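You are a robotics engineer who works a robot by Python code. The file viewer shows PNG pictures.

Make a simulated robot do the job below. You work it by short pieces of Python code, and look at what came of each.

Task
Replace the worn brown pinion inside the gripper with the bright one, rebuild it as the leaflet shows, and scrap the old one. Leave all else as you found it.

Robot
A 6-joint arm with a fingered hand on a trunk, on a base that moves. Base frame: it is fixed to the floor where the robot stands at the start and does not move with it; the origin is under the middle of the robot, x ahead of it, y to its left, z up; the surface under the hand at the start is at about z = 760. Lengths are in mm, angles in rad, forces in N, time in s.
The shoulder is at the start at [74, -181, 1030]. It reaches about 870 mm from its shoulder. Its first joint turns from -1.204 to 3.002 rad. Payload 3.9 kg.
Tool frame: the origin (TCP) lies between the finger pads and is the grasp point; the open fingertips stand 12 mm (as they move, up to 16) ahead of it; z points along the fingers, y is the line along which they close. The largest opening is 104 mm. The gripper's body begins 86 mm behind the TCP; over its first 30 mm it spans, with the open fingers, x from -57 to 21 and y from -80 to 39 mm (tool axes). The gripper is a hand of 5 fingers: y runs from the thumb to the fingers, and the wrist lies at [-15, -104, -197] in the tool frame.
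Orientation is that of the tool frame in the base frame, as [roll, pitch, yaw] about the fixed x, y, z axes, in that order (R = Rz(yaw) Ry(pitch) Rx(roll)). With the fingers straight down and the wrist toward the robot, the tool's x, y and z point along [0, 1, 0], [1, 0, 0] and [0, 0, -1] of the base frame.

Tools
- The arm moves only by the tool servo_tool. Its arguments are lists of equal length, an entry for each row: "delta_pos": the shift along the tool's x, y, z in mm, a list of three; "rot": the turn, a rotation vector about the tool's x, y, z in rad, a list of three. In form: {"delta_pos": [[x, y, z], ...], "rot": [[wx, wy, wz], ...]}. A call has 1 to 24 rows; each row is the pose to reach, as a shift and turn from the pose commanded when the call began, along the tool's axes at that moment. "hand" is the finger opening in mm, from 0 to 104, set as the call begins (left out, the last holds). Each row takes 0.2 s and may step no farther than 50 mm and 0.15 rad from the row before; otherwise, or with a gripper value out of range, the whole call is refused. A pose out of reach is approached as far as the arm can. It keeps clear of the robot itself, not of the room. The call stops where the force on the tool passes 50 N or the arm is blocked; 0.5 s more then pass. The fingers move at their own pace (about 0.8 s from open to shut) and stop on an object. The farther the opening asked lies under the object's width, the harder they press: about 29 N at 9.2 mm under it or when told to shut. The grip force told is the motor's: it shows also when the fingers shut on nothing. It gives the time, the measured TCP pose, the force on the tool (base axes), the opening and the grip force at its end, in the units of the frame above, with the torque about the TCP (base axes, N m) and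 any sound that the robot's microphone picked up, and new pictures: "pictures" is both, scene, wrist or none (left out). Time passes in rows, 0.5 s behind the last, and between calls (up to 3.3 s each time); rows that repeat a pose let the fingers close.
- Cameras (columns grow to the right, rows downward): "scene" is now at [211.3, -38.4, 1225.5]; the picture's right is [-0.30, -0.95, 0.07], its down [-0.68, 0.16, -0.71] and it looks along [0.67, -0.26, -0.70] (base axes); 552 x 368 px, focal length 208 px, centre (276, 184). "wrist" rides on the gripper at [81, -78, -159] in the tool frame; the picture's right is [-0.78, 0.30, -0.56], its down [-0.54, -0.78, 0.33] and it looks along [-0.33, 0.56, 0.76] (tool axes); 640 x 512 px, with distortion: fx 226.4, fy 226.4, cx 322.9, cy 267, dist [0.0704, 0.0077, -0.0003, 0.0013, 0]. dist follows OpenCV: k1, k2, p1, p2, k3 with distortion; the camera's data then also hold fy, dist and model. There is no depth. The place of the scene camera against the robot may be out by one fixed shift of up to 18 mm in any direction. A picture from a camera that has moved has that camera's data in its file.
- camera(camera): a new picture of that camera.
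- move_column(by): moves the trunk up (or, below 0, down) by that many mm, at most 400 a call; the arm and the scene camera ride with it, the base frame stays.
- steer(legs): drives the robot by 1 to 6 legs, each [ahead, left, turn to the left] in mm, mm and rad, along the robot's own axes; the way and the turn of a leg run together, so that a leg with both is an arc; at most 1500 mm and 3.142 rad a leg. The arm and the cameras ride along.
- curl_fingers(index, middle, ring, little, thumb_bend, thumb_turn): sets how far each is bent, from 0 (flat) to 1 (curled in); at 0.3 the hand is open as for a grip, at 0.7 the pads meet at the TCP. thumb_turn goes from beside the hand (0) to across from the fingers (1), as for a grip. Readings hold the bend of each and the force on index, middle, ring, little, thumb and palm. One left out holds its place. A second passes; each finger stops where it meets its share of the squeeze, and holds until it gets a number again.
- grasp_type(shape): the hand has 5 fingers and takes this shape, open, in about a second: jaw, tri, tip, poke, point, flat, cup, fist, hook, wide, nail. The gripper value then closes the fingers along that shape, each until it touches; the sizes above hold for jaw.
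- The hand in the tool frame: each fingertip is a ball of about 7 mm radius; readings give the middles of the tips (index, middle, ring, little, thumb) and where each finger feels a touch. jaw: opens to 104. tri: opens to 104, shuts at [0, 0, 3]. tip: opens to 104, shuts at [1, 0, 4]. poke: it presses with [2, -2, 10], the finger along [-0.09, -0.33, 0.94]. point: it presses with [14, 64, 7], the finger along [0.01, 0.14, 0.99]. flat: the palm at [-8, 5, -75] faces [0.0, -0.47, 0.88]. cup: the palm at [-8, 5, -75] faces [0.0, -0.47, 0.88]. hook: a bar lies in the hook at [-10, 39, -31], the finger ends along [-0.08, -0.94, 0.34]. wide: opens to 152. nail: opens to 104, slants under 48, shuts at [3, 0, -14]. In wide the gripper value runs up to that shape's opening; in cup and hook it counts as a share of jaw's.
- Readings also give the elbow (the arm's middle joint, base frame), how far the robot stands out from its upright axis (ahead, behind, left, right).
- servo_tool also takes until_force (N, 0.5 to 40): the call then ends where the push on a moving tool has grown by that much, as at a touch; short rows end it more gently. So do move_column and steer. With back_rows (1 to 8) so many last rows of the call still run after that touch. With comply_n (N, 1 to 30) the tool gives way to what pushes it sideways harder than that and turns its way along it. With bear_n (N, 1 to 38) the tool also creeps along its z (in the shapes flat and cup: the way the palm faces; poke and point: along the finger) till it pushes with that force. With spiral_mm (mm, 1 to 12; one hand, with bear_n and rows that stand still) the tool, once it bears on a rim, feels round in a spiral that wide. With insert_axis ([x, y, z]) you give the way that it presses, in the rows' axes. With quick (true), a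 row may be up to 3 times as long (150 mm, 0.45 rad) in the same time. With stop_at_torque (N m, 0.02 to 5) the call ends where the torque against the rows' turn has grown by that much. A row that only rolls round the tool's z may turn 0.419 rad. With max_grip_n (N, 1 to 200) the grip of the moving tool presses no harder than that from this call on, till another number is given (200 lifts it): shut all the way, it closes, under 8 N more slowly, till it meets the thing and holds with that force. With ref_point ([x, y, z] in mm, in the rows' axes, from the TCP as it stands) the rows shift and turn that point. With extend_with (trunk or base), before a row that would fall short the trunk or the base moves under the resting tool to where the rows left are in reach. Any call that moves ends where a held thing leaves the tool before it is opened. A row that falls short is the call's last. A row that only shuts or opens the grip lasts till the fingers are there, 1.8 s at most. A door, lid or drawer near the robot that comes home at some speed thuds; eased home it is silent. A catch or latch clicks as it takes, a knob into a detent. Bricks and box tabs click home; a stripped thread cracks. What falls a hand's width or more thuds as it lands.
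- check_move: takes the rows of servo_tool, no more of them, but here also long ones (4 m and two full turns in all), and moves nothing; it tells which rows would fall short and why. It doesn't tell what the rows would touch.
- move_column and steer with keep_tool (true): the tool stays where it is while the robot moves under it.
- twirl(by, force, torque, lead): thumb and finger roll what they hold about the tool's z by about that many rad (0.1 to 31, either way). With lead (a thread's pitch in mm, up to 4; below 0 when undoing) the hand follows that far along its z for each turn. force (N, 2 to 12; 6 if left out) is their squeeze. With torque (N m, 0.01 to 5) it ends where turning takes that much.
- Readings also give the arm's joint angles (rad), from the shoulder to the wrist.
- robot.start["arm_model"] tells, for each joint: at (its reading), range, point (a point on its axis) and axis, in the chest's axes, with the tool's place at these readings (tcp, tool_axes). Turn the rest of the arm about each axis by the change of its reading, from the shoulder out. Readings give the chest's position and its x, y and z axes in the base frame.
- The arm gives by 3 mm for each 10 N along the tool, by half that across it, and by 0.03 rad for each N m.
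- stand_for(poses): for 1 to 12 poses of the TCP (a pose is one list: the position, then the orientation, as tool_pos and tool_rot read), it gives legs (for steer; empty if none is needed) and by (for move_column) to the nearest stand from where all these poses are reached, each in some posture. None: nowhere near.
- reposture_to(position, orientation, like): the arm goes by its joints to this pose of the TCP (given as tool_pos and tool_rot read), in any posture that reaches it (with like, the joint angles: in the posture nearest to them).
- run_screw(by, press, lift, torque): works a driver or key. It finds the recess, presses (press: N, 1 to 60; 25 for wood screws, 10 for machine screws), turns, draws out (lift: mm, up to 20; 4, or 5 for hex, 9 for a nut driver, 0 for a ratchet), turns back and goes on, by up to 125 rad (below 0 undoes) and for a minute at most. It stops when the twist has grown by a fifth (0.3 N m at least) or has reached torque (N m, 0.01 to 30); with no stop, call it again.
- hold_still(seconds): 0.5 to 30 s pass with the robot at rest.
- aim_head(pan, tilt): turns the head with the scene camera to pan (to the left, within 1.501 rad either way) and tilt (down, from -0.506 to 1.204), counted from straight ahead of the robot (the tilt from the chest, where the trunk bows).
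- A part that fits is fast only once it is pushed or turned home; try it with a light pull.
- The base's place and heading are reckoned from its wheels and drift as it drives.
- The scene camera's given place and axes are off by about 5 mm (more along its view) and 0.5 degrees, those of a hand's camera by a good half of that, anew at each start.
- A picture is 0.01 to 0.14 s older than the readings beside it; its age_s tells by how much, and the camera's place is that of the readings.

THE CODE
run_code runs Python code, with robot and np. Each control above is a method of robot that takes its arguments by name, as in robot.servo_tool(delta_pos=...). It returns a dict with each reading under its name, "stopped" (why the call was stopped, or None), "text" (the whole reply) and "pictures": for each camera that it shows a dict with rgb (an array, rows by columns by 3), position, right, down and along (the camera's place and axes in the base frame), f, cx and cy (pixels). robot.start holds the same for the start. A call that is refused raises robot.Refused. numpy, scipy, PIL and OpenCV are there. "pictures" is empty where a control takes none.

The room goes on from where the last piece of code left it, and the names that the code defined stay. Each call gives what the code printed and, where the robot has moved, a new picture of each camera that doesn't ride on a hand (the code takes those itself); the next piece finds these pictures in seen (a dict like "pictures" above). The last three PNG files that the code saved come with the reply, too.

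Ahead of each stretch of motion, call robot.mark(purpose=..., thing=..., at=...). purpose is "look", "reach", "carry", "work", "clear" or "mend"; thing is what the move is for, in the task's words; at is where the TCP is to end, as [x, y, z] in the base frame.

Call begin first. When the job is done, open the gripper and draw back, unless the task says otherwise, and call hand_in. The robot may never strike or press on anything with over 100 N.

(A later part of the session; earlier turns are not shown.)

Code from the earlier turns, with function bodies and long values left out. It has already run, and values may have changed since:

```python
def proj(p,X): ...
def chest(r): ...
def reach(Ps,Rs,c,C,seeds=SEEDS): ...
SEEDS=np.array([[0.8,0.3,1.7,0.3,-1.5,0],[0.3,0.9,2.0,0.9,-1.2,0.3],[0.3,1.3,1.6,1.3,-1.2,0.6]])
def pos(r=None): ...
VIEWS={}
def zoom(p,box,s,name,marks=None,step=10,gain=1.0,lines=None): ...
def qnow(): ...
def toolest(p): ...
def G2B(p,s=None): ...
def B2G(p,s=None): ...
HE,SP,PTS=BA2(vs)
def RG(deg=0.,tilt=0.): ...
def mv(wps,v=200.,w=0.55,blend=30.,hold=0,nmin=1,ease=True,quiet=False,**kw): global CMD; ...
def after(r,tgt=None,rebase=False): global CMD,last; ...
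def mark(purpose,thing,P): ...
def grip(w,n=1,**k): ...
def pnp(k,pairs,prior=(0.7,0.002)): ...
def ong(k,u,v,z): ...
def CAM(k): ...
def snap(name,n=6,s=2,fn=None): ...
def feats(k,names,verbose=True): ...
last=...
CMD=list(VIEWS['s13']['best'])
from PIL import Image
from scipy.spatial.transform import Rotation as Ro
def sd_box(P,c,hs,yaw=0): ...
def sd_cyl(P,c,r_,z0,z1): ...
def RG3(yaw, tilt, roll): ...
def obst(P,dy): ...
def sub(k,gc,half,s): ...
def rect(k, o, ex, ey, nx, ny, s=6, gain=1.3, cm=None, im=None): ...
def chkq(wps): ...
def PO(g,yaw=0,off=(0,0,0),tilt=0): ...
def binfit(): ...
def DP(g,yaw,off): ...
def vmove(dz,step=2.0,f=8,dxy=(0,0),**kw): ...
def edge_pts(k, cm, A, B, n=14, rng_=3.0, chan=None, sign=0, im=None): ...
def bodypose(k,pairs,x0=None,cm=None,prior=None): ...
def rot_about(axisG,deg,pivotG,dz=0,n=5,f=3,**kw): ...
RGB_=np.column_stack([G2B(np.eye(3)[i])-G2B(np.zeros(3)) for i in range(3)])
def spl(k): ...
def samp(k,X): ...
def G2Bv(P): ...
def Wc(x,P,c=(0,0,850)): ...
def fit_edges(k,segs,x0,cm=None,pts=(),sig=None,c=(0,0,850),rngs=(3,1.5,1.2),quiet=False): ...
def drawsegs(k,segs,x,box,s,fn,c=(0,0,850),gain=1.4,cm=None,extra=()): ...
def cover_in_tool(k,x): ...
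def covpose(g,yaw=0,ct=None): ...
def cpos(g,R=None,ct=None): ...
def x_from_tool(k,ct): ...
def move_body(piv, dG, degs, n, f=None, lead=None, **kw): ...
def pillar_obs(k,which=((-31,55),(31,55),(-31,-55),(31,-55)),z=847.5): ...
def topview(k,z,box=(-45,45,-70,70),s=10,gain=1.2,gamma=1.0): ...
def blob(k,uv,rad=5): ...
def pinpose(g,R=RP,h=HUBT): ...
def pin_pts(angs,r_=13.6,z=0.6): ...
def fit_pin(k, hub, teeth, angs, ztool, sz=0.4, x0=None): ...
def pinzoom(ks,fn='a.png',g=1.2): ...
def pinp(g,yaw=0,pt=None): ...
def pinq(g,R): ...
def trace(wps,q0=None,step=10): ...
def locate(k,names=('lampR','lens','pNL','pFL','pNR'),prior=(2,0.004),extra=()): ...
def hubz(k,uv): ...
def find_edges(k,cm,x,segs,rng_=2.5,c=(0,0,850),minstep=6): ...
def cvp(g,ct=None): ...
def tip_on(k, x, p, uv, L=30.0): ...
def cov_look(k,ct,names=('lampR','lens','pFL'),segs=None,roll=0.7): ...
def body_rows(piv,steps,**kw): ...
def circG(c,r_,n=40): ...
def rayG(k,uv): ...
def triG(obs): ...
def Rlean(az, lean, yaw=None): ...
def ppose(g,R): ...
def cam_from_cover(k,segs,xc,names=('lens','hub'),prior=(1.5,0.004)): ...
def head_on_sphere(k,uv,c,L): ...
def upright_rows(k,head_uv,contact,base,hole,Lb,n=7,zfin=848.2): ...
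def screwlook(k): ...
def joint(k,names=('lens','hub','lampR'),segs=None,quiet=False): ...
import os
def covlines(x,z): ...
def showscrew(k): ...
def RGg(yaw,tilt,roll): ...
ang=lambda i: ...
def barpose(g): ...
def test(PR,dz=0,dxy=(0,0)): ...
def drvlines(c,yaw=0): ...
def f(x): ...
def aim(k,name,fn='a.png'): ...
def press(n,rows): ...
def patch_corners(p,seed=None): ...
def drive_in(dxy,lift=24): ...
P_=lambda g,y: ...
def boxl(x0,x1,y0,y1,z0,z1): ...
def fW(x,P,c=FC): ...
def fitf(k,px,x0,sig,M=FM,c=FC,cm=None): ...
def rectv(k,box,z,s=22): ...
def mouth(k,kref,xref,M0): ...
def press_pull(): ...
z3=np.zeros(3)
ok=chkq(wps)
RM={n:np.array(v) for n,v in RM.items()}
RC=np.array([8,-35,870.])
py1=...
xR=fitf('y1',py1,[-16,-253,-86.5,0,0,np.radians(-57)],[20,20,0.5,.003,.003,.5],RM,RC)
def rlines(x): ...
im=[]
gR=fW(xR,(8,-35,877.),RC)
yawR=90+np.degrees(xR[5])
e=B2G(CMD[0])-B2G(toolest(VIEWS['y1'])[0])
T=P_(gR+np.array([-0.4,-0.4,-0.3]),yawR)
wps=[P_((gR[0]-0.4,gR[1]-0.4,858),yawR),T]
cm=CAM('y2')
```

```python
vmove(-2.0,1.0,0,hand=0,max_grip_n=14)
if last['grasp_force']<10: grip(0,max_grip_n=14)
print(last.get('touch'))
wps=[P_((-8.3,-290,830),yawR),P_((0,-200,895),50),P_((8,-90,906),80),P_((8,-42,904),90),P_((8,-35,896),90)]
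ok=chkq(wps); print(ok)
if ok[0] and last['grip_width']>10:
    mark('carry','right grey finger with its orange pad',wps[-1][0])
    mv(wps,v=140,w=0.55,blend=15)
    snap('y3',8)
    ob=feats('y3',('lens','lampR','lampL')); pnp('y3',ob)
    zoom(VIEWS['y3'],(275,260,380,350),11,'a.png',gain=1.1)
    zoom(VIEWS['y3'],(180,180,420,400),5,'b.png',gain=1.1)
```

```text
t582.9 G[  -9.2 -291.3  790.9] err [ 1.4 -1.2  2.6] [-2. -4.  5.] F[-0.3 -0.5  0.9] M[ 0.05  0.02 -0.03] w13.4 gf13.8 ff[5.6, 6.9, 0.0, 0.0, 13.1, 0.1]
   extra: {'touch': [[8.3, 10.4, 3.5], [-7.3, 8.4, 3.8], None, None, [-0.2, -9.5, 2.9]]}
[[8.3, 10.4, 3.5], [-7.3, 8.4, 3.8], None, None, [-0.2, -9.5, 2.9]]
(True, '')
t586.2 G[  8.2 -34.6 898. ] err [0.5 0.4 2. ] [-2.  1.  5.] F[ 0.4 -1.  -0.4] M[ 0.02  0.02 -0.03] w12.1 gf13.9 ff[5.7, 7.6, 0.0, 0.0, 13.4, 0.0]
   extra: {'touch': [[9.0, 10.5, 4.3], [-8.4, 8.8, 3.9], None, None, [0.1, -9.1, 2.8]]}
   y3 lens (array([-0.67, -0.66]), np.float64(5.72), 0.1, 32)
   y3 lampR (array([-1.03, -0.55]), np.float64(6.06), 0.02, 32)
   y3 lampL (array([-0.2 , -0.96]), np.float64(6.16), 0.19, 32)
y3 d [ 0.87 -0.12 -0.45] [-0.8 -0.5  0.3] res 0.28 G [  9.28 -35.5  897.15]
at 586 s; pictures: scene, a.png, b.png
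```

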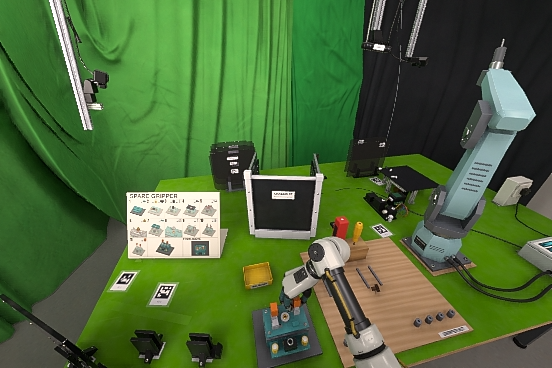

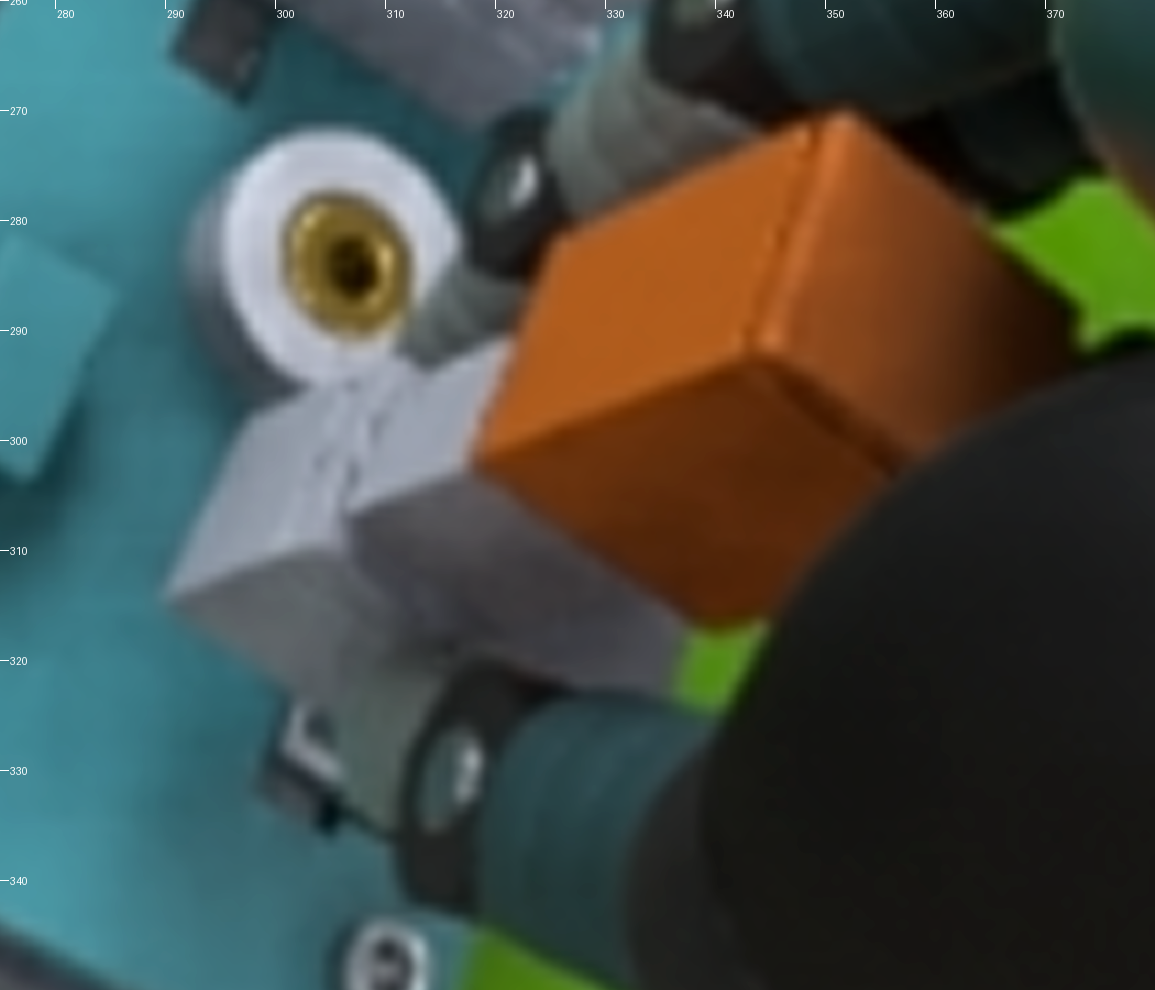

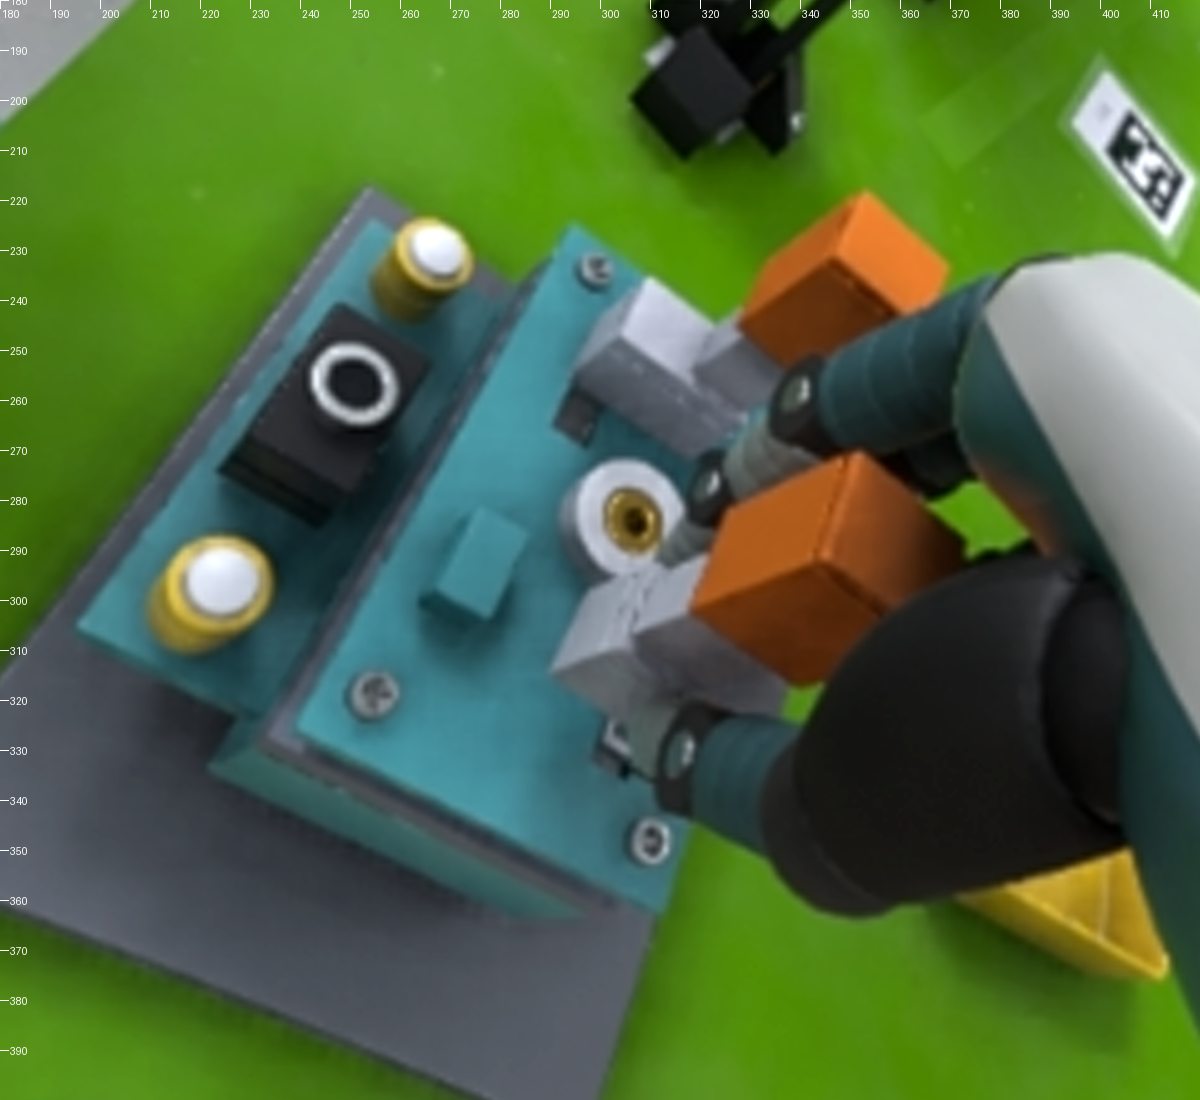

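```python
py3=dict(C=(290.0,314.4),D=(297.7,297.3),E=(317.7,302.3),F=(325.2,281.4),G=(351.8,269.8),H=(344.5,292.3),L=(339.7,317.5))
y3=fitf('y3',py3,[1,0,20.0,0,0,0],[5,5,0.8,.05,.05,.05],RM,RC)
print('mouth',fW(y3,(19.2,-35,853.7),RC).round(2))
# the same picks on the as-found view, to see the model's own bias
pf=dict(C=(287.8,313.2),D=(295.4,296.2),E=(314.2,301.2),F=(321.8,280.6),G=(347,268),H=(339.6,291),L=(337.4,316))
y0=fitf('fR_open',pf,[0,0,0,0,0,0],[5,5,0.8,.05,.05,.05],RM,RC); print('as found mouth',fW(y0,(19.2,-35,853.7),RC).round(2))
for kk in ('x3','x7'):
    VIEWS[kk].pop('best',None); pnp(kk,feats(kk,('lens','lampR','lampL'),False))
Image.fromarray(np.vstack([np.hstack([rectv(kk,(8,30,-50,-20),853.5,18) for kk in ks]) for ks in (('x3','x7'),('y3','fR_up'))])).save('b.png')
zoom(VIEWS['y3'],(275,260,380,350),11,'a.png',gain=1.1,lines=[proj(CAM('y3'),l) for l in rlines(y3)])
```

```text
y3 t [ 0.02  0.35 21.09] deg [-0.73  1.46 -1.51] res [-0.1, -0.6, -0.4, 0.2, 0.2, -0.4, 0.3, 0.9, -0.6, 0.5, -0.1, -0.3, 0.6, -0.2]
mouth [ 18.79 -35.15 874.51]
fR_open t [ 0.11 -0.03  0.28] deg [ 0.21 -0.35 -0.16] res [0.0, -0.2, -0.2, 0.1, -0.0, -0.1, 0.1, 0.2, -0.2, 0.2, 0.0, -0.2, 0.3, 0.0]
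as found mouth [ 19.41 -35.   854.05]
x3 d [-0.23 -0.48 -0.55] [-0.3 -0.2  0.7] res 0.16 G [ -3.13  37.23 895.53]
x7 d [ 0.12  0.27 -0.1 ] [ 0.2 -0.2  0.2] res 0.15 G [ -5.39  35.78 953.42]
at 586 s; pictures: b.png, a.png
```

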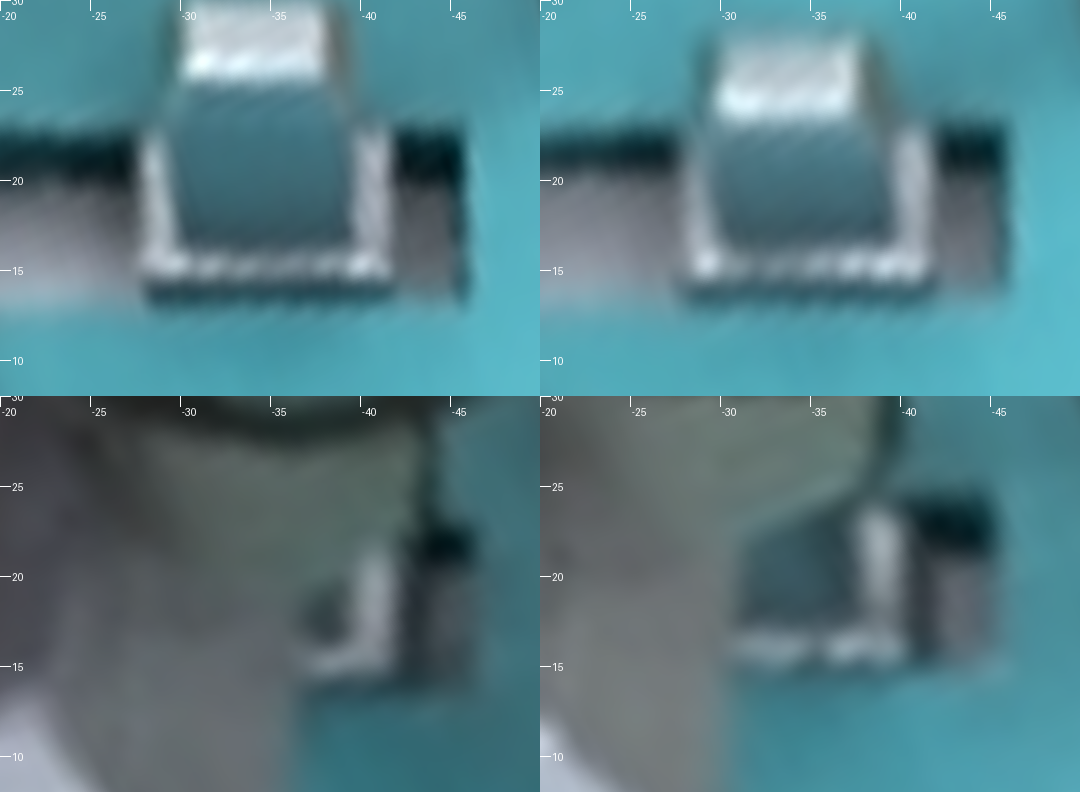

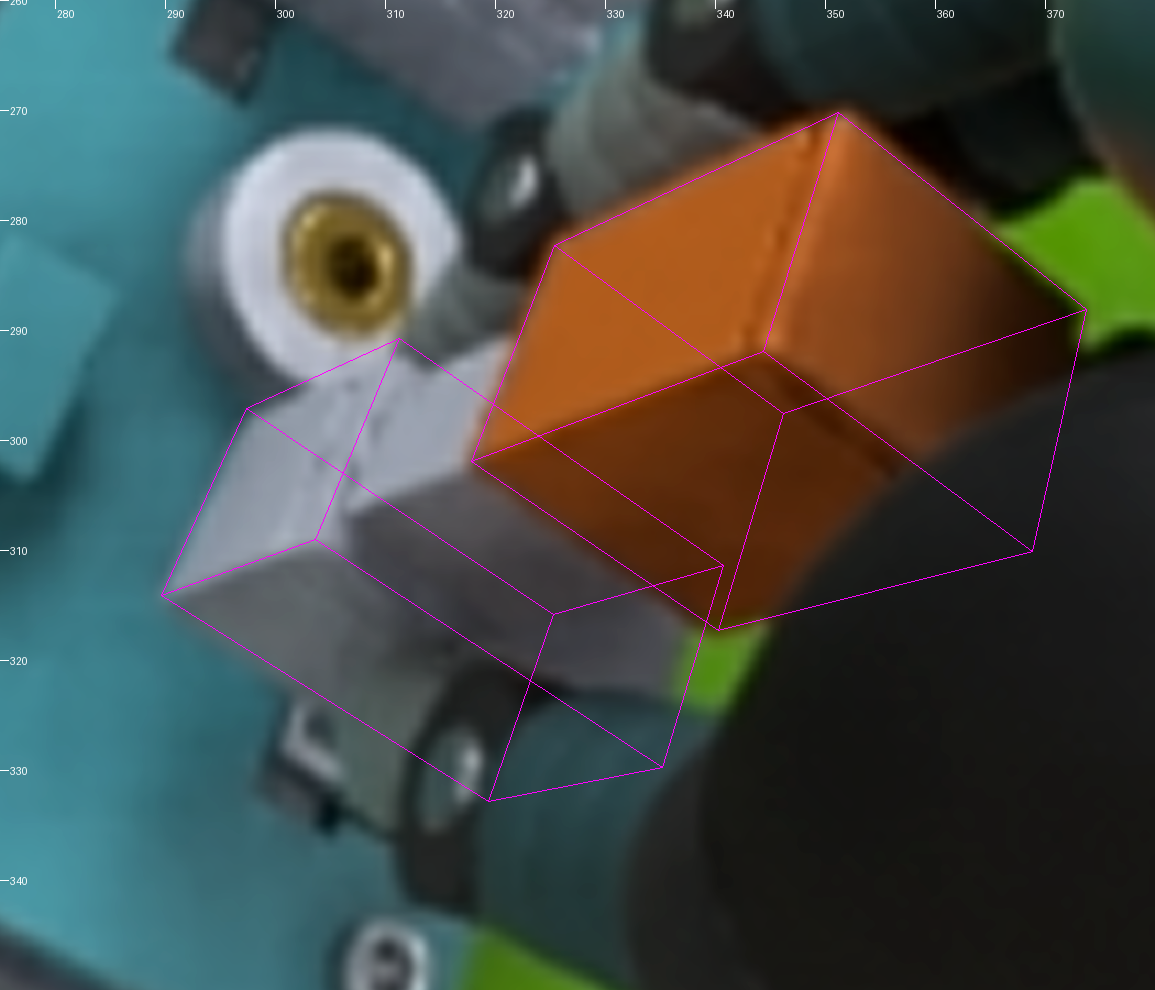

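```python
def mouthR(k):
    snap(k,8); o_=feats(k,('lens','lampR','lampL'),False); pnp(k,o_)
    P0,R0=VIEWS['y3']['best']; P1,R1=VIEWS[k]['best']
    m=B2G(P1+R1@R0.T@(G2Bv(fW(y3,(19.2,-35,853.7),RC))-P0)); Rg=RGB_.T@R1@R0.T@RGB_@Ro.from_rotvec(y3[3:]).as_matrix()
    print('mouth',m.round(2),'deg',np.degrees(Ro.from_matrix(Rg).as_rotvec()).round(2)); return m
offc=B2G(CMD[0])-B2G(VIEWS['y3']['best'][0]); piv=fW(y3,(19.2,-35,853.7),RC)+offc
dG=np.array([0.0,0.3,-4.0]); rv=np.array([0.8,-1.6,1.4])
mark('carry','right grey finger with its orange pad',CMD[0]+RGB_@dG)
r=body_rows(piv,[(dG*f,rv*f) for f in (0.4,0.8,1)])
m=mouthR('y4'); d=np.array([18.8,-34.8])-m[:2]; print(d)
if np.linalg.norm(d)<2 and m[2]>868.5:
    mark('work','right grey finger onto its post',CMD[0]+np.array([0,0,853.7-m[2]]))
    r=vmove(853.7-m[2]-2.0,1.5,4,dxy=tuple(d*0.9))
    m=mouthR('y5')
    zoom(VIEWS['y5'],(275,260,380,350),11,'a.png',gain=1.1,lines=[proj(CAM('y5'),l) for l in rlines(np.array([-0.4,0.2,0,0,0,0]))])
```

```text
t587.2 G[  8.5 -36.1 893.9] err [ 1.4 -0.8  2.2] [-5. -5.  8.] F[-0.9 -0.2 -0.1] M[0.   0.   0.03] w12.2 gf13.8 ff[5.7, 7.4, 0.1, 0.0, 13.1, 0.0]
   extra: {'touch': [[8.6, 10.3, 3.4], [-8.3, 8.9, 4.5], None, None, [-0.2, -9.2, 2.0]]}
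y4 d [-0.09  0.53 -0.49] [-0.8 -0.1  0.2] res 0.37 G [  8.55 -35.24 893.36]
mouth [ 18.56 -34.53 871.04] deg [-0.13 -0.48  0.04]
[ 0.23990892 -0.26514671]
t590.5 G[  6.9 -34.3 877.5] F[ 0.4 -0.5  0.6] M[-0.01  0.01  0.  ] w12.9 gf14.3 ff[5.7, 7.5, 0.1, 0.0, 13.7, 0.1]  STOPPED: stopped in row 13: the force on the tool changed by as much as was asked; the commanded pose now lies on the row's line, as far along as the tool got
   extra: {'touch': [[9.1, 8.5, 3.0], [-7.9, 8.2, 3.7], None, None, [0.0, -9.5, 2.6]], 'heard': 'snap', 'stopped in row 13': "the force on the tool changed by as much as was asked; the commanded pose now lies on the row's line, as far along as the tool got"}
   >> heard: snap
y5 d [ 0.92  0.01 -0.43] [-0.9 -0.3  0.6] res 0.43 G [  8.38 -34.98 877.1 ]
mouth [ 18.4  -34.27 854.8 ] deg [-0.09 -0.51  0.06]
at 590 s; pictures: scene, a.png
```

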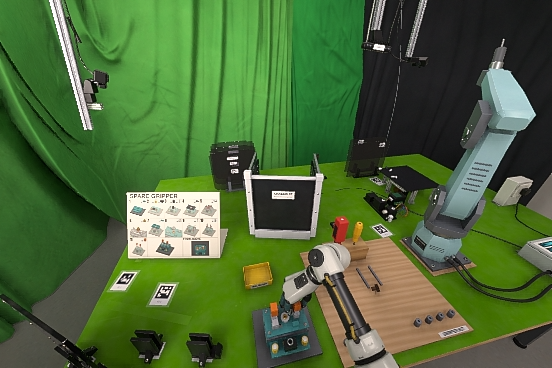

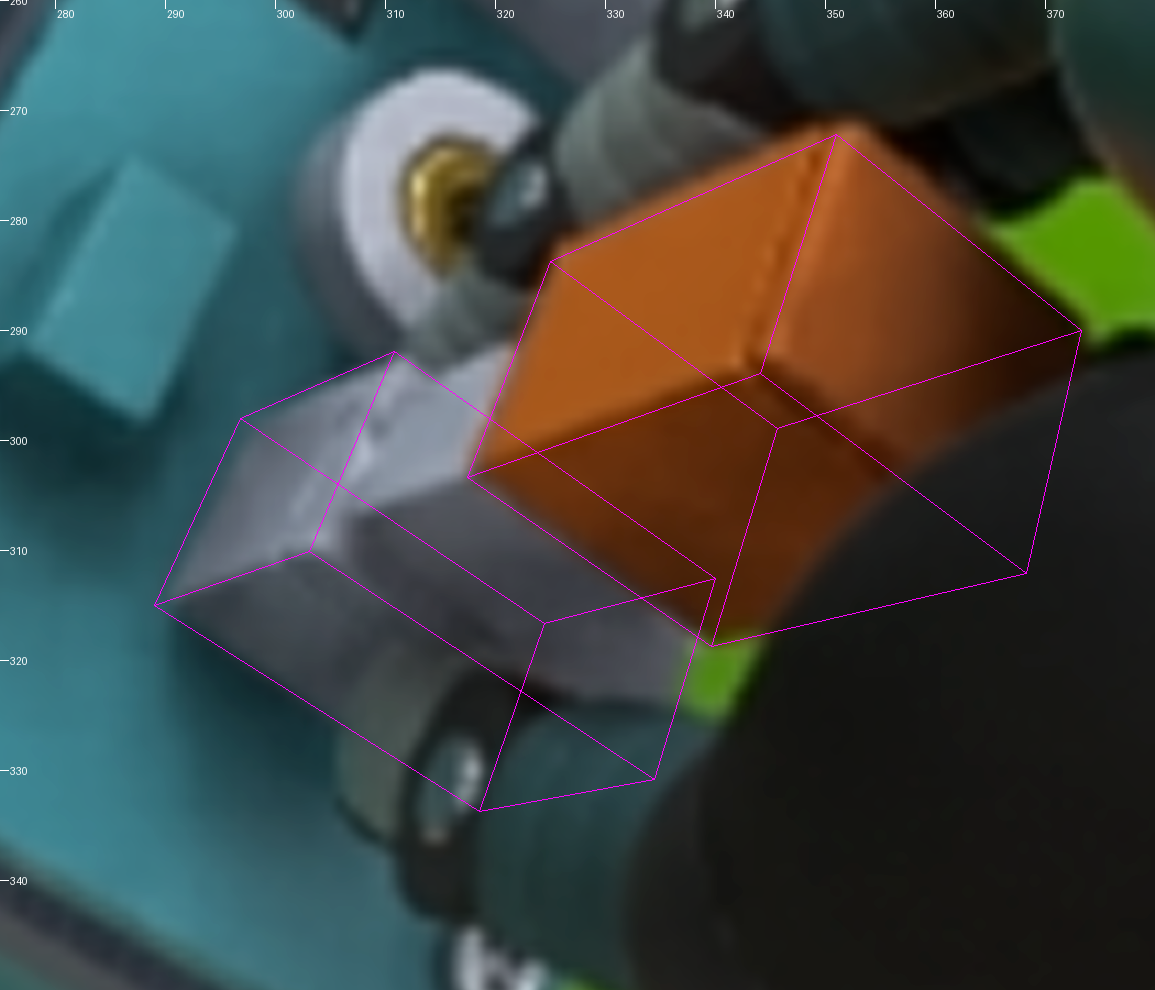

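```python
r=vmove(-2.7,0.9,5)
print('pressed',r['force'])
Rm=CMD[1]; d=Rm.T@np.array([0,0,1.])
up=3.9 if not r['stopped'] else 1.8
st=list(np.linspace(0,up,6)[1:])+[up,up]
r=robot.servo_tool(delta_pos=[list(d*s) for s in st],rot=[[0,0,0]]*len(st),until_force=max(0,r['force'][2])+2.6); after(r,None,rebase=True); print(r.get('heard'))
m=mouthR('y6')
```

```text
t591.4 G[  7.2 -35.1 877. ] err [ 0.3 -0.9  2.2] [ 2. -4. -1.] F[0.  0.  4.6] M[-0.05  0.03  0.02] w12.9 gf14.5 ff[5.8, 7.7, 0.0, 0.1, 14.6, 0.0]
   extra: {'touch': [[8.2, 8.6, 3.2], [-8.5, 8.4, 3.8], None, None, [0.8, -9.7, 3.1]]}
pressed [0.0, 0.0, 4.6]
t593.0 G[  7.8 -34.8 878.6] F[ 0.  -0.2 -0.7] M[0.02 0.01 0.02] w12.9 gf13.8 ff[5.9, 7.6, 0.1, 0.1, 13.5, 0.1]
   extra: {'mean force': [-0.13, 0.57, -0.6], 'touch': [[8.2, 9.1, 2.7], [-8.4, 7.7, 4.2], None, None, [0.6, -9.2, 2.7]]}
None
y6 d [ 0.54  0.01 -0.6 ] [-1.1 -0.3  0.7] res 0.44 G [  8.54 -35.56 877.67]
mouth [ 18.56 -34.84 855.36] deg [-0.1  -0.5   0.07]
at 593 s; pictures: scene
```

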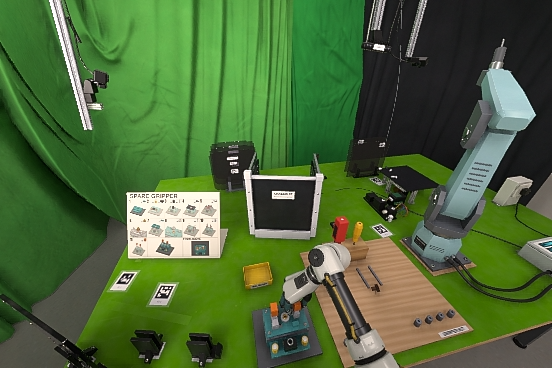

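```python
st=[0.35,0.7,1.0,1.0,1.0]
r=robot.servo_tool(delta_pos=[list(d*s) for s in st],rot=[[0,0,0]]*len(st),until_force=2.2); after(r,None,rebase=True); print(r.get('heard'))
m=mouthR('y7')
# meanwhile locate the old pinion from stored views
for kk in ('u1','x1','u5','y1'):
    u=proj(CAM(kk),G2B(np.array([60,-378,778.])))[0]; print(kk,u.round(0),B2G(CAM(kk)['position']).round(0))
im=[]
for kk in ('u1','x1','u5','y1'):
    u=proj(CAM(kk),G2B(np.array([60,-378,778.])))[0].round()
    im.append(np.array(zoom(VIEWS[kk],(u[0]-30,u[1]-30,u[0]+30,u[1]+30),9,None,gain=1.7)))
Image.fromarray(np.vstack([np.hstack(im[:2]),np.hstack(im[2:])])).save('a.png')
```

```text
t594.4 G[  7.8 -34.5 878.9] F[ 0.4 -0.5 -1.6] M[0.01 0.   0.01] w12.8 gf14.0 ff[5.7, 7.3, 0.0, 0.1, 13.4, 0.0]  STOPPED: stopped in row 4: the force on the tool changed by as much as was asked; the commanded pose now lies on the row's line, as far along as the tool got
   extra: {'touch': [[7.7, 9.0, 3.4], [-7.5, 8.4, 3.9], None, None, [-0.1, -9.0, 2.8]], 'stopped in row 4': "the force on the tool changed by as much as was asked; the commanded pose now lies on the row's line, as far along as the tool got"}
None
y7 d [ 0.54 -0.08 -0.58] [-1.  -0.3  0.5] res 0.38 G [  8.38 -35.15 877.93]
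mouth [ 18.41 -34.44 855.63] deg [-0.13 -0.53  0.09]
u1 [125. 375.] [166. -72. 990.]
x1 [392. 401.] [-118. -149. 1028.]
u5 [265. 374.] [   7. -219. 1207.]
y1 [353. 335.] [-110. -228. 1030.]
at 594 s; pictures: scene, a.png
```

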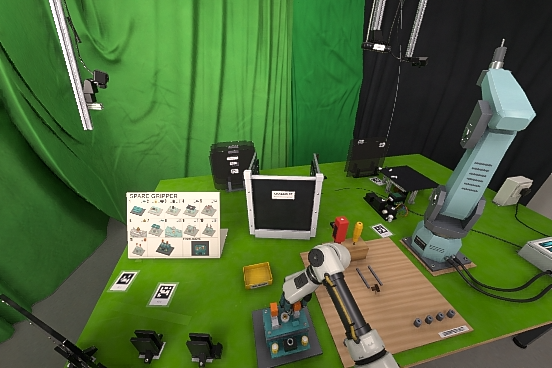

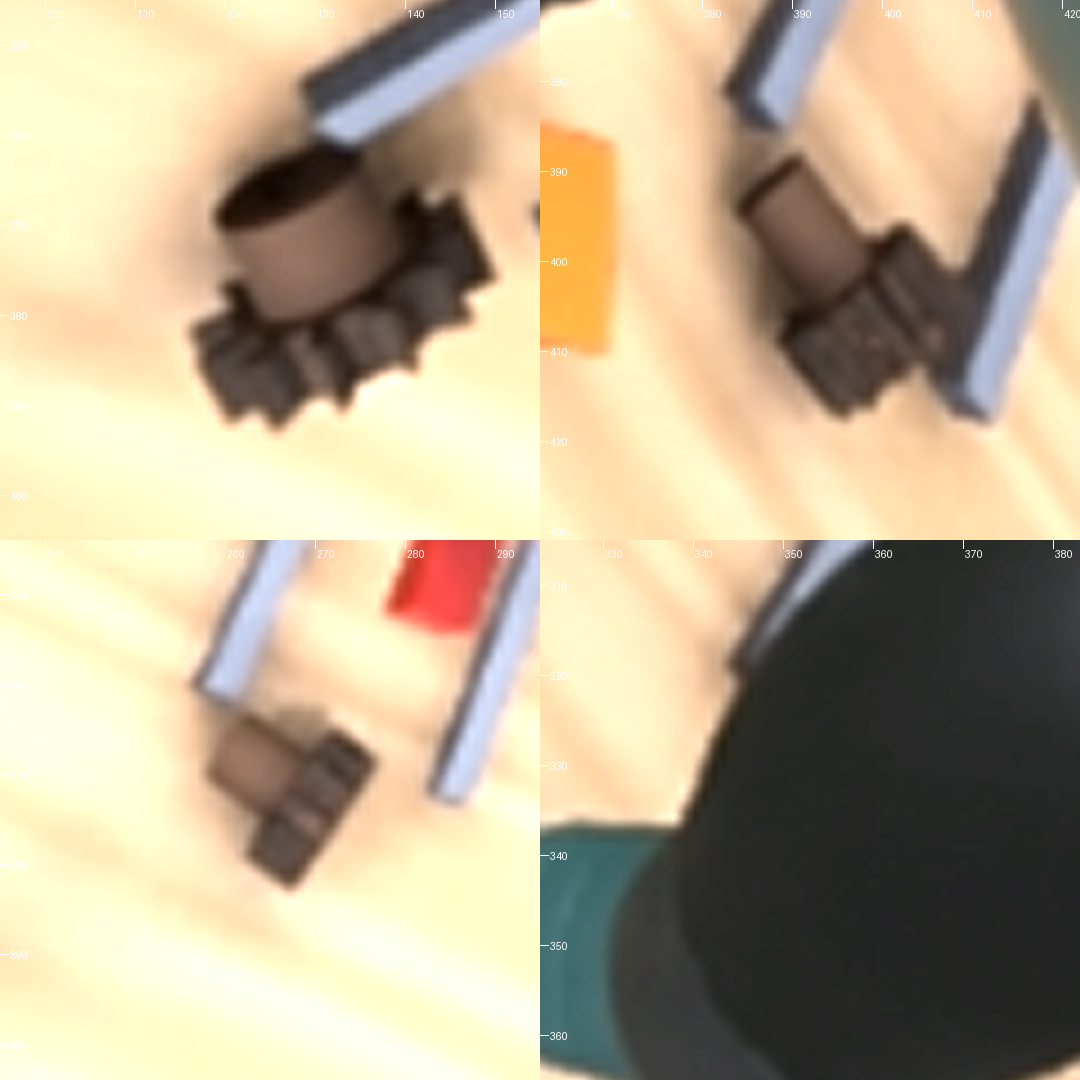

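```python
hubend,e1=triG([('u1',(127,365.7)),('x1',(387.3,391.2)),('u5',(260.5,366.8))]); gearc,e2=triG([('u1',(133,381)),('x1',(400,406)),('u5',(269.7,373.7))])
print(hubend.round(1),e1,gearc.round(1),e2)
ax_=(hubend-gearc)/np.linalg.norm(hubend-gearc); print(ax_.round(2),np.linalg.norm(hubend-gearc),np.degrees(np.arctan2(ax_[1],ax_[0])))
def pinlines(c,a,R=17.,t=5.,L=22.,r=7.35):
    a=a/np.linalg.norm(a); e1=np.cross(a,[0,0,1.]); e1/=np.linalg.norm(e1); e2=np.cross(a,e1); th=np.linspace(0,2*np.pi,25)
    ring=lambda s,rr:[G2B(c+a*s+rr*(np.cos(x)*e1+np.sin(x)*e2)) for x in th]
    return [ring(-t,R),ring(t,R),ring(t,r),ring(L,r)]
im=[]
for kk in ('u1','x1','u5'):
    u=proj(CAM(kk),G2B(np.array([60,-378,778.])))[0].round()
    im.append(np.array(zoom(VIEWS[kk],(u[0]-30,u[1]-30,u[0]+30,u[1]+30),8,None,gain=1.5,lines=[proj(CAM(kk),l) for l in pinlines(gearc,ax_,L=np.linalg.norm(hubend-gearc))])))
Image.fromarray(np.hstack(im)).save('a.png')
# bin
for kk in ('x1','u0','q1'):
    cm=CAM(kk); L=[proj(cm,[G2B(np.array(p,float)) for p in ((170,5,797),(258,5,797),(258,110,797),(170,110,797),(170,5,797))])]
    u=proj(cm,G2B(np.array([213,58,790.])))[0].round()
    zoom(VIEWS[kk],(u[0]-55,u[1]-55,u[0]+55,u[1]+55),5,'t_%s.png'%kk,lines=L)
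Image.fromarray(np.hstack([np.array(Image.open('t_%s.png'%kk)) for kk in ('x1','u0','q1')])).save('b.png')
for kk in ('x1','u0','q1'): os.remove('t_%s.png'%kk)
```

```text
[  67.2 -367.5  774.3] [0.56, 0.92, 0.98] [  61.7 -384.5  785.7] [0.4, 1.11, 1.17]
[ 0.26  0.8  -0.54] 21.236858360879012 72.06544854548298
at 594 s; pictures: a.png, b.png
```

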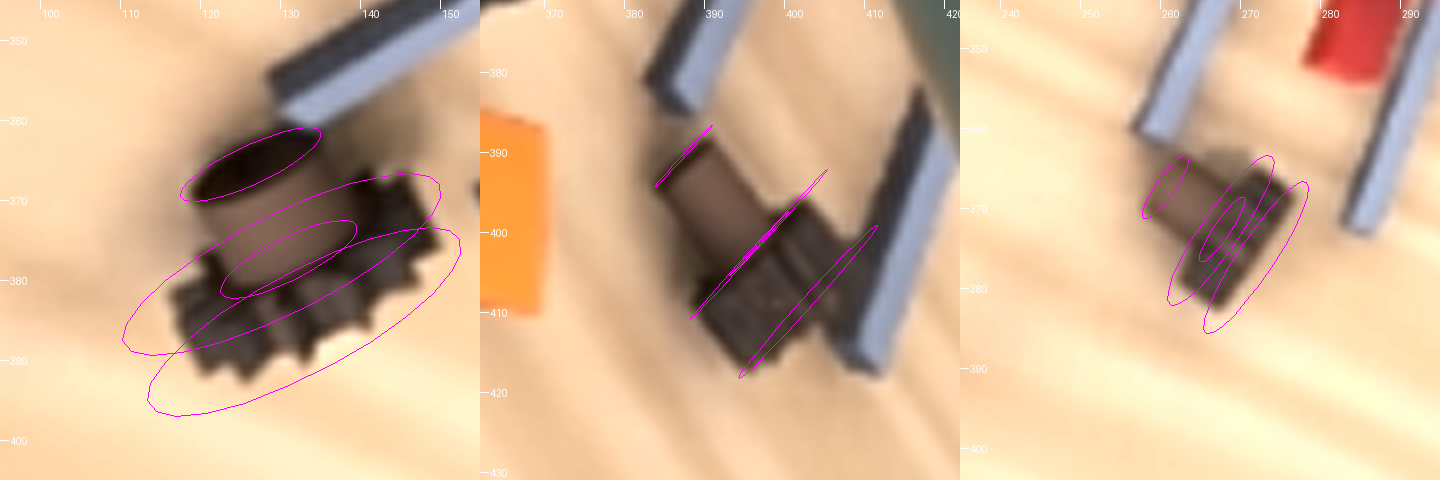

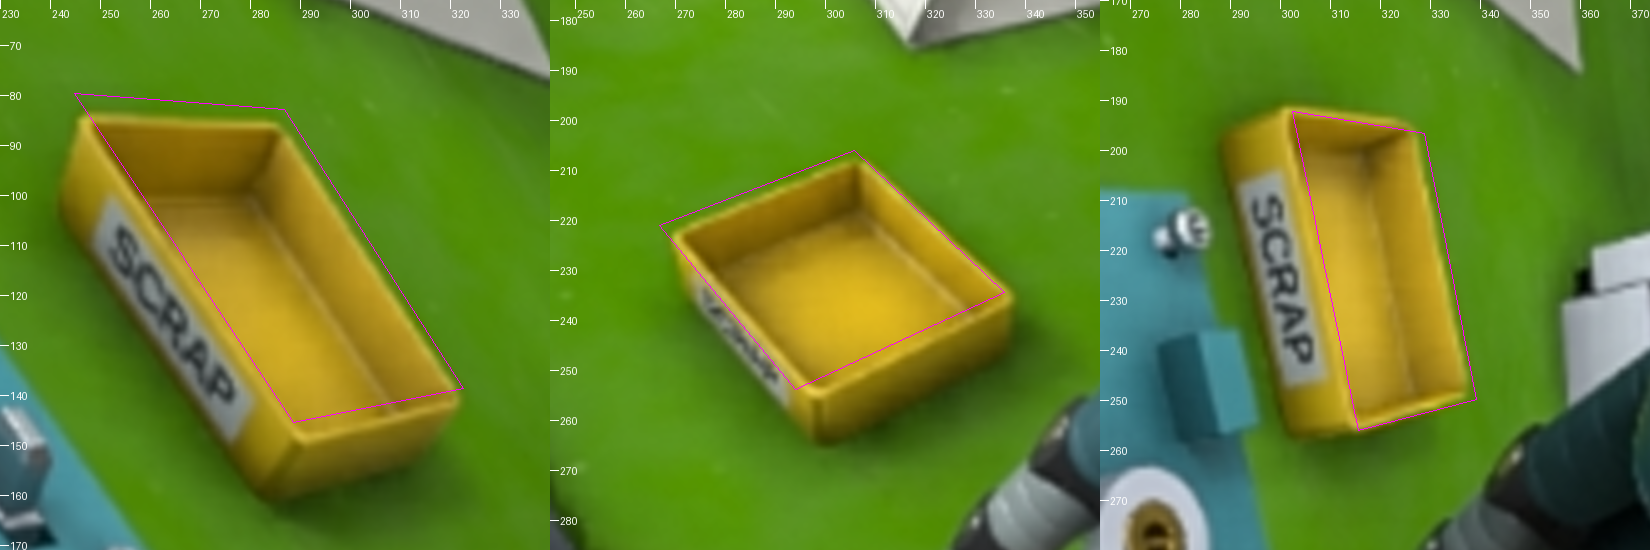

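```python
AM=robot.start['arm_model']; q0=np.array(AM['at']); PTS=np.array(AM['point'],float); AXS=np.array(AM['axis'],float)
print(PTS.round(0).tolist(), AM['slides'], AM['tcp'])
c_,C_=chest(last)
def armpts(q6):
    q=np.r_[q6[:2],0,q6[2:]]; R=np.eye(3); t=np.zeros(3); out=[]
    for i in range(7):
        p=R@PTS[i]+t; out.append(p)
        if i==2: continue
        Ri=Ro.from_rotvec(R@AXS[i]*(q[i]-q0[i])).as_matrix(); R=Ri@R; t=Ri@(t-p)+p
    out.append(R@np.array(AM['tcp'])+t)
    return np.array([B2G(c_+C_@p) for p in out])
print(armpts(qnow()).round(0).tolist(), B2G(np.array(last['elbow'])).round(0), B2G(pos(last)).round(0))
def armclear(q6):
    J=armpts(q6); best=1e9
    for a,b in ((1,3),(3,5)):
        X=J[a]+np.linspace(0,1,40)[:,None]*(J[b]-J[a]); best=min(best,sd_box(X,(0,0,850),(26,46,81)).min())
    return best,J[3],J[5]
for yaw in (0,20,45,60,75):
    Q,e=reach([G2Bv(np.array([213,56,786.]))],[RG(yaw)],c_,C_,seeds=np.vstack([qnow(),SEEDS])); cl,el,wr=armclear(Q[0]); print(yaw,e.round(1),Q[0].round(2),'axis clearance',round(cl),'elbow',el.round(0),'wrist',wr.round(0))
```

```text
[[38.0, -107.0, 1.0], [38.0, -177.0, 1.0], [46.0, -275.0, -9.0], [89.0, -505.0, -15.0], [169.0, -507.0, 48.0], [331.0, -510.0, 189.0], [374.0, -511.0, 155.0]] [False, False, False, False, False, False, False] [480.4, -496.7, 23.8]
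[[-398.0, 20.0, 1340.0], [-392.0, -49.0, 1340.0], [-371.0, -73.0, 1246.0], [-295.0, -125.0, 1032.0], [-194.0, -118.0, 1040.0], [17.0, -137.0, 1078.0], [18.0, -104.0, 1034.0], [6.0, -32.0, 881.0]] [-295. -126. 1031.] [  8. -35. 879.]
0 [0.] [ 0.65 -0.17  0.57 -0.39 -0.61  0.41] axis clearance 79 elbow [-177.   26. 1098.] wrist [109.  39. 983.]
20 [0.] [ 0.68 -0.11  0.62  0.07 -0.66 -0.25] axis clearance 85 elbow [-167.    9. 1103.] wrist [120.   5. 983.]
45 [4.3] [ 0.9  -0.03  0.28  0.56 -0.72 -1.01] axis clearance 110 elbow [-116.  -12. 1159.] wrist [145. -29. 985.]
60 [26.8] [ 1.01 -0.    0.12  0.67 -0.83 -1.32] axis clearance 129 elbow [ -97.  -21. 1189.] wrist [151. -45. 997.]
75 [45.9] [ 1.    0.01  0.18  0.67 -1.03 -1.51] axis clearance 138 elbow [ -98.  -25. 1186.] wrist [ 159.  -53. 1007.]
at 594 s; pictures: none, as the robot has not moved
```

```python
mark('clear','right grey finger with its orange pad',pos(last)+np.array([0,0,76.]))
z3=np.zeros(3)
r=body_rows(B2G(CMD[0]),[(np.array([0,0,z]),z3) for z in (-0.5,0,2,14,36,60,76)],hand=29)
snap('y8',8)
zoom(VIEWS['y8'],(170,200,390,400),5,'b.png',gain=1.1)
wps=[P_((25,-110,955),68),P_((55,-340,880),-5),P_((61.5,-384.5,845),-18),P_((61.5,-384.5,825),-18)]
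ok=chkq(wps+[P_((61.5,-384.5,783),-18)]); print(ok)
if ok[0] and not last['stopped']:
    mark('reach','worn brown pinion',G2Bv(np.array([61.5,-384.5,785.])))
    mv(wps,v=220,w=0.62,blend=20,hand=44)
    snap('z1',8)
    zoom(VIEWS['z1'],(250,260,360,370),10,'a.png',gain=1.3,lines=[proj(CAM('z1'),l) for l in pinlines(np.array([61.7,-384.5,783]),np.array([0.29,0.89,-0.35]),R=14,L=21)])
```

```text
t596.9 G[  7.9 -34.9 954.8] err [ 0.1 -0.4 -0.1] [ 0. -1.  0.] F[ 0.2  0.4 -0.4] M[0.02 0.02 0.01] w29.6 gf0.0 ff[0.1, 0.0, 0.1, 0.0, 0.0, 0.0]
(True, '')
t600.7 G[  56.4 -386.6  826. ] err [-2.3 -1.7  1. ] [-2. -4. -3.] F[0.8 0.5 0.3] M[ 0.03 -0.03  0.01] w42.9 gf0.2 ff[0.1, 0.0, 0.0, 0.0, 0.0, 0.0]
at 601 s; pictures: scene, b.png, a.png
```

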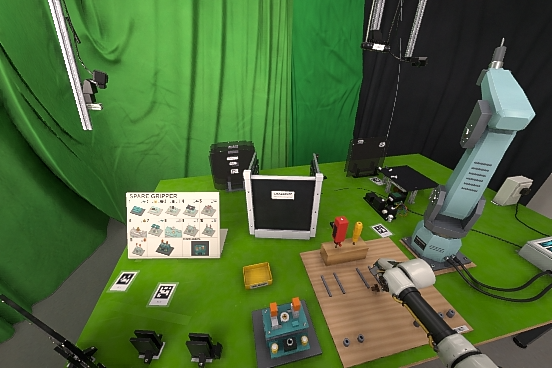

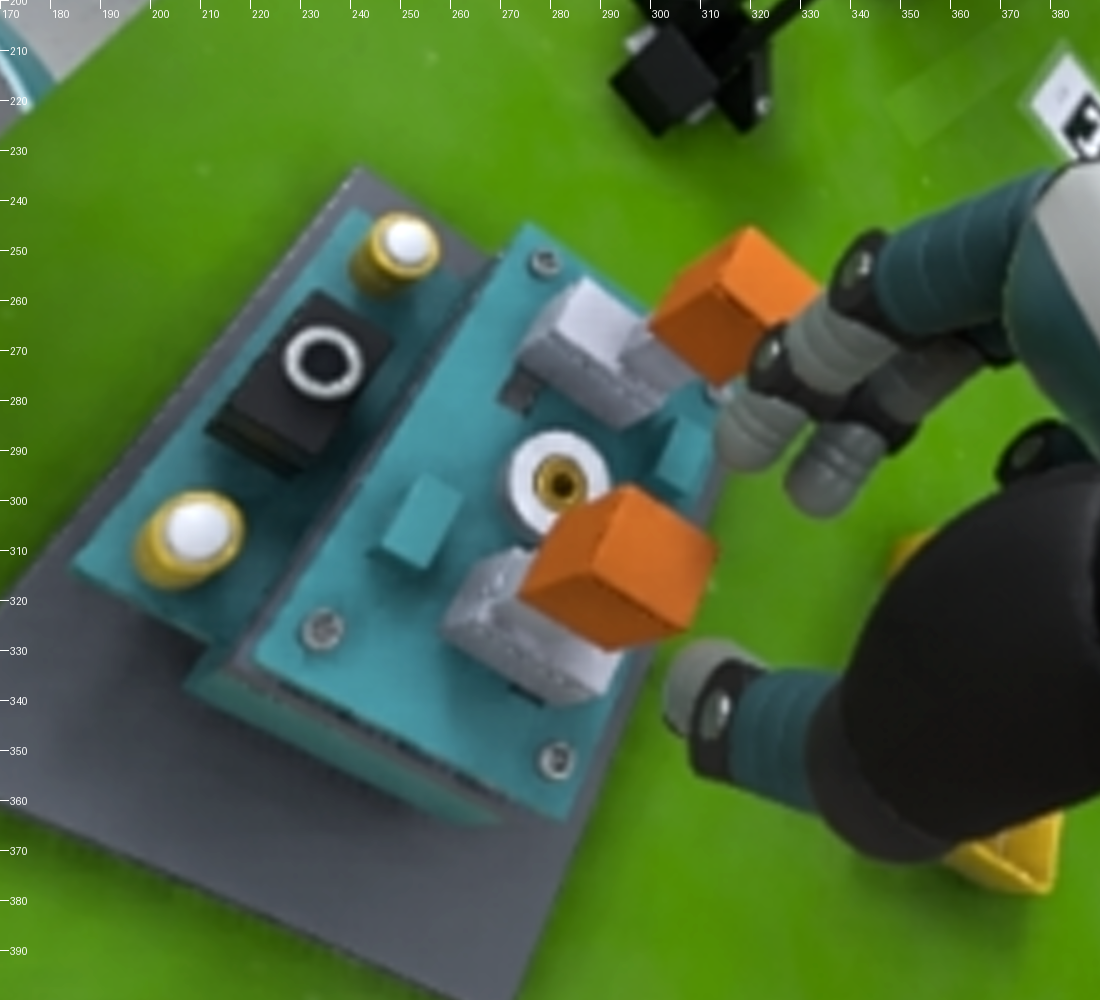

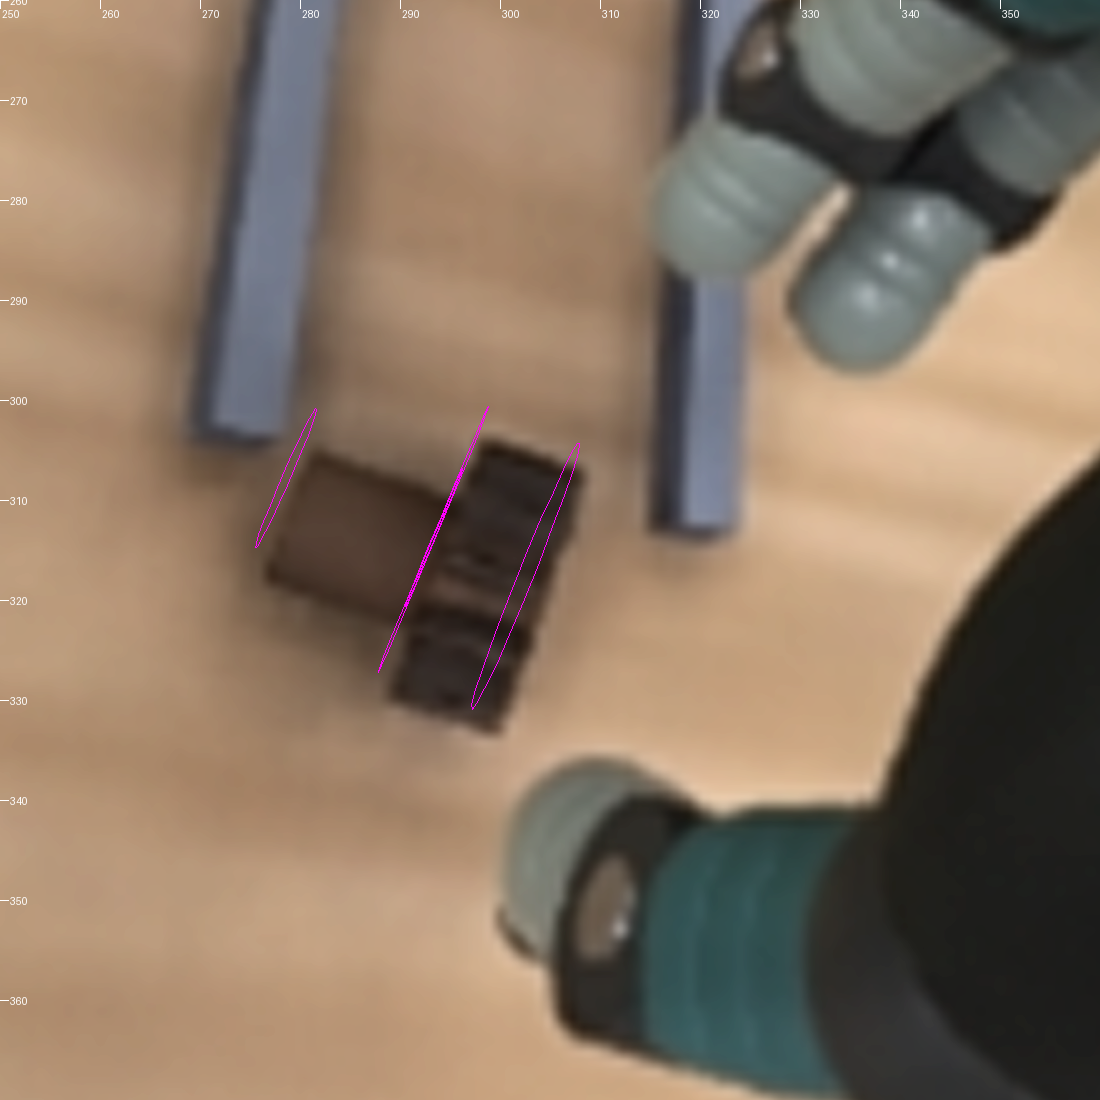

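```python
gc=ong('z1',298.6,318.5,781.3); a=ong('z1',303.4,305.3,781.3); b=ong('z1',294.2,331.6,781.3)
yw=np.degrees(np.arctan2(*(a-b)[1::-1])); print(gc.round(1),np.linalg.norm(a-b).round(1),round(yw,1),'hand',B2G(toolest(VIEWS['z1'])[0]).round(1),'cmd',B2G(CMD[0]).round(1))
e=B2G(CMD[0])-B2G(toolest(VIEWS['z1'])[0])
tg=gc+np.array([e[0]*0.8,e[1]*0.8,0]); tg[2]=783.3
print(tg)
T=P_(tg,yw)
mv([P_((tg[0],tg[1],806),yw),T],v=60,blend=5)
snap('z2',6)
zoom(VIEWS['z2'],(270,250,380,360),10,'a.png',gain=1.4)
print(B2G(toolest(VIEWS['z2'])[0]).round(1))
```

```text
[  59.3 -386.3  781.3] 28.9 -16.0 hand [  57.4 -385.9  825.7] cmd [  58.7 -384.9  825. ]
[  60.37251172 -385.57163557  783.3       ]
t602.4 G[  56.2 -387.5  783.1] err [-1.4 -1.5 -0.2] [ 1. -1. -4.] F[-0.7  0.1  0.6] M[-0.02  0.02  0.  ] w42.9 gf0.0 ff[0.0, 0.1, 0.0, 0.0, 0.0, 0.1]
[  56.5 -386.3  783.4]
at 602 s; pictures: scene, a.png
```

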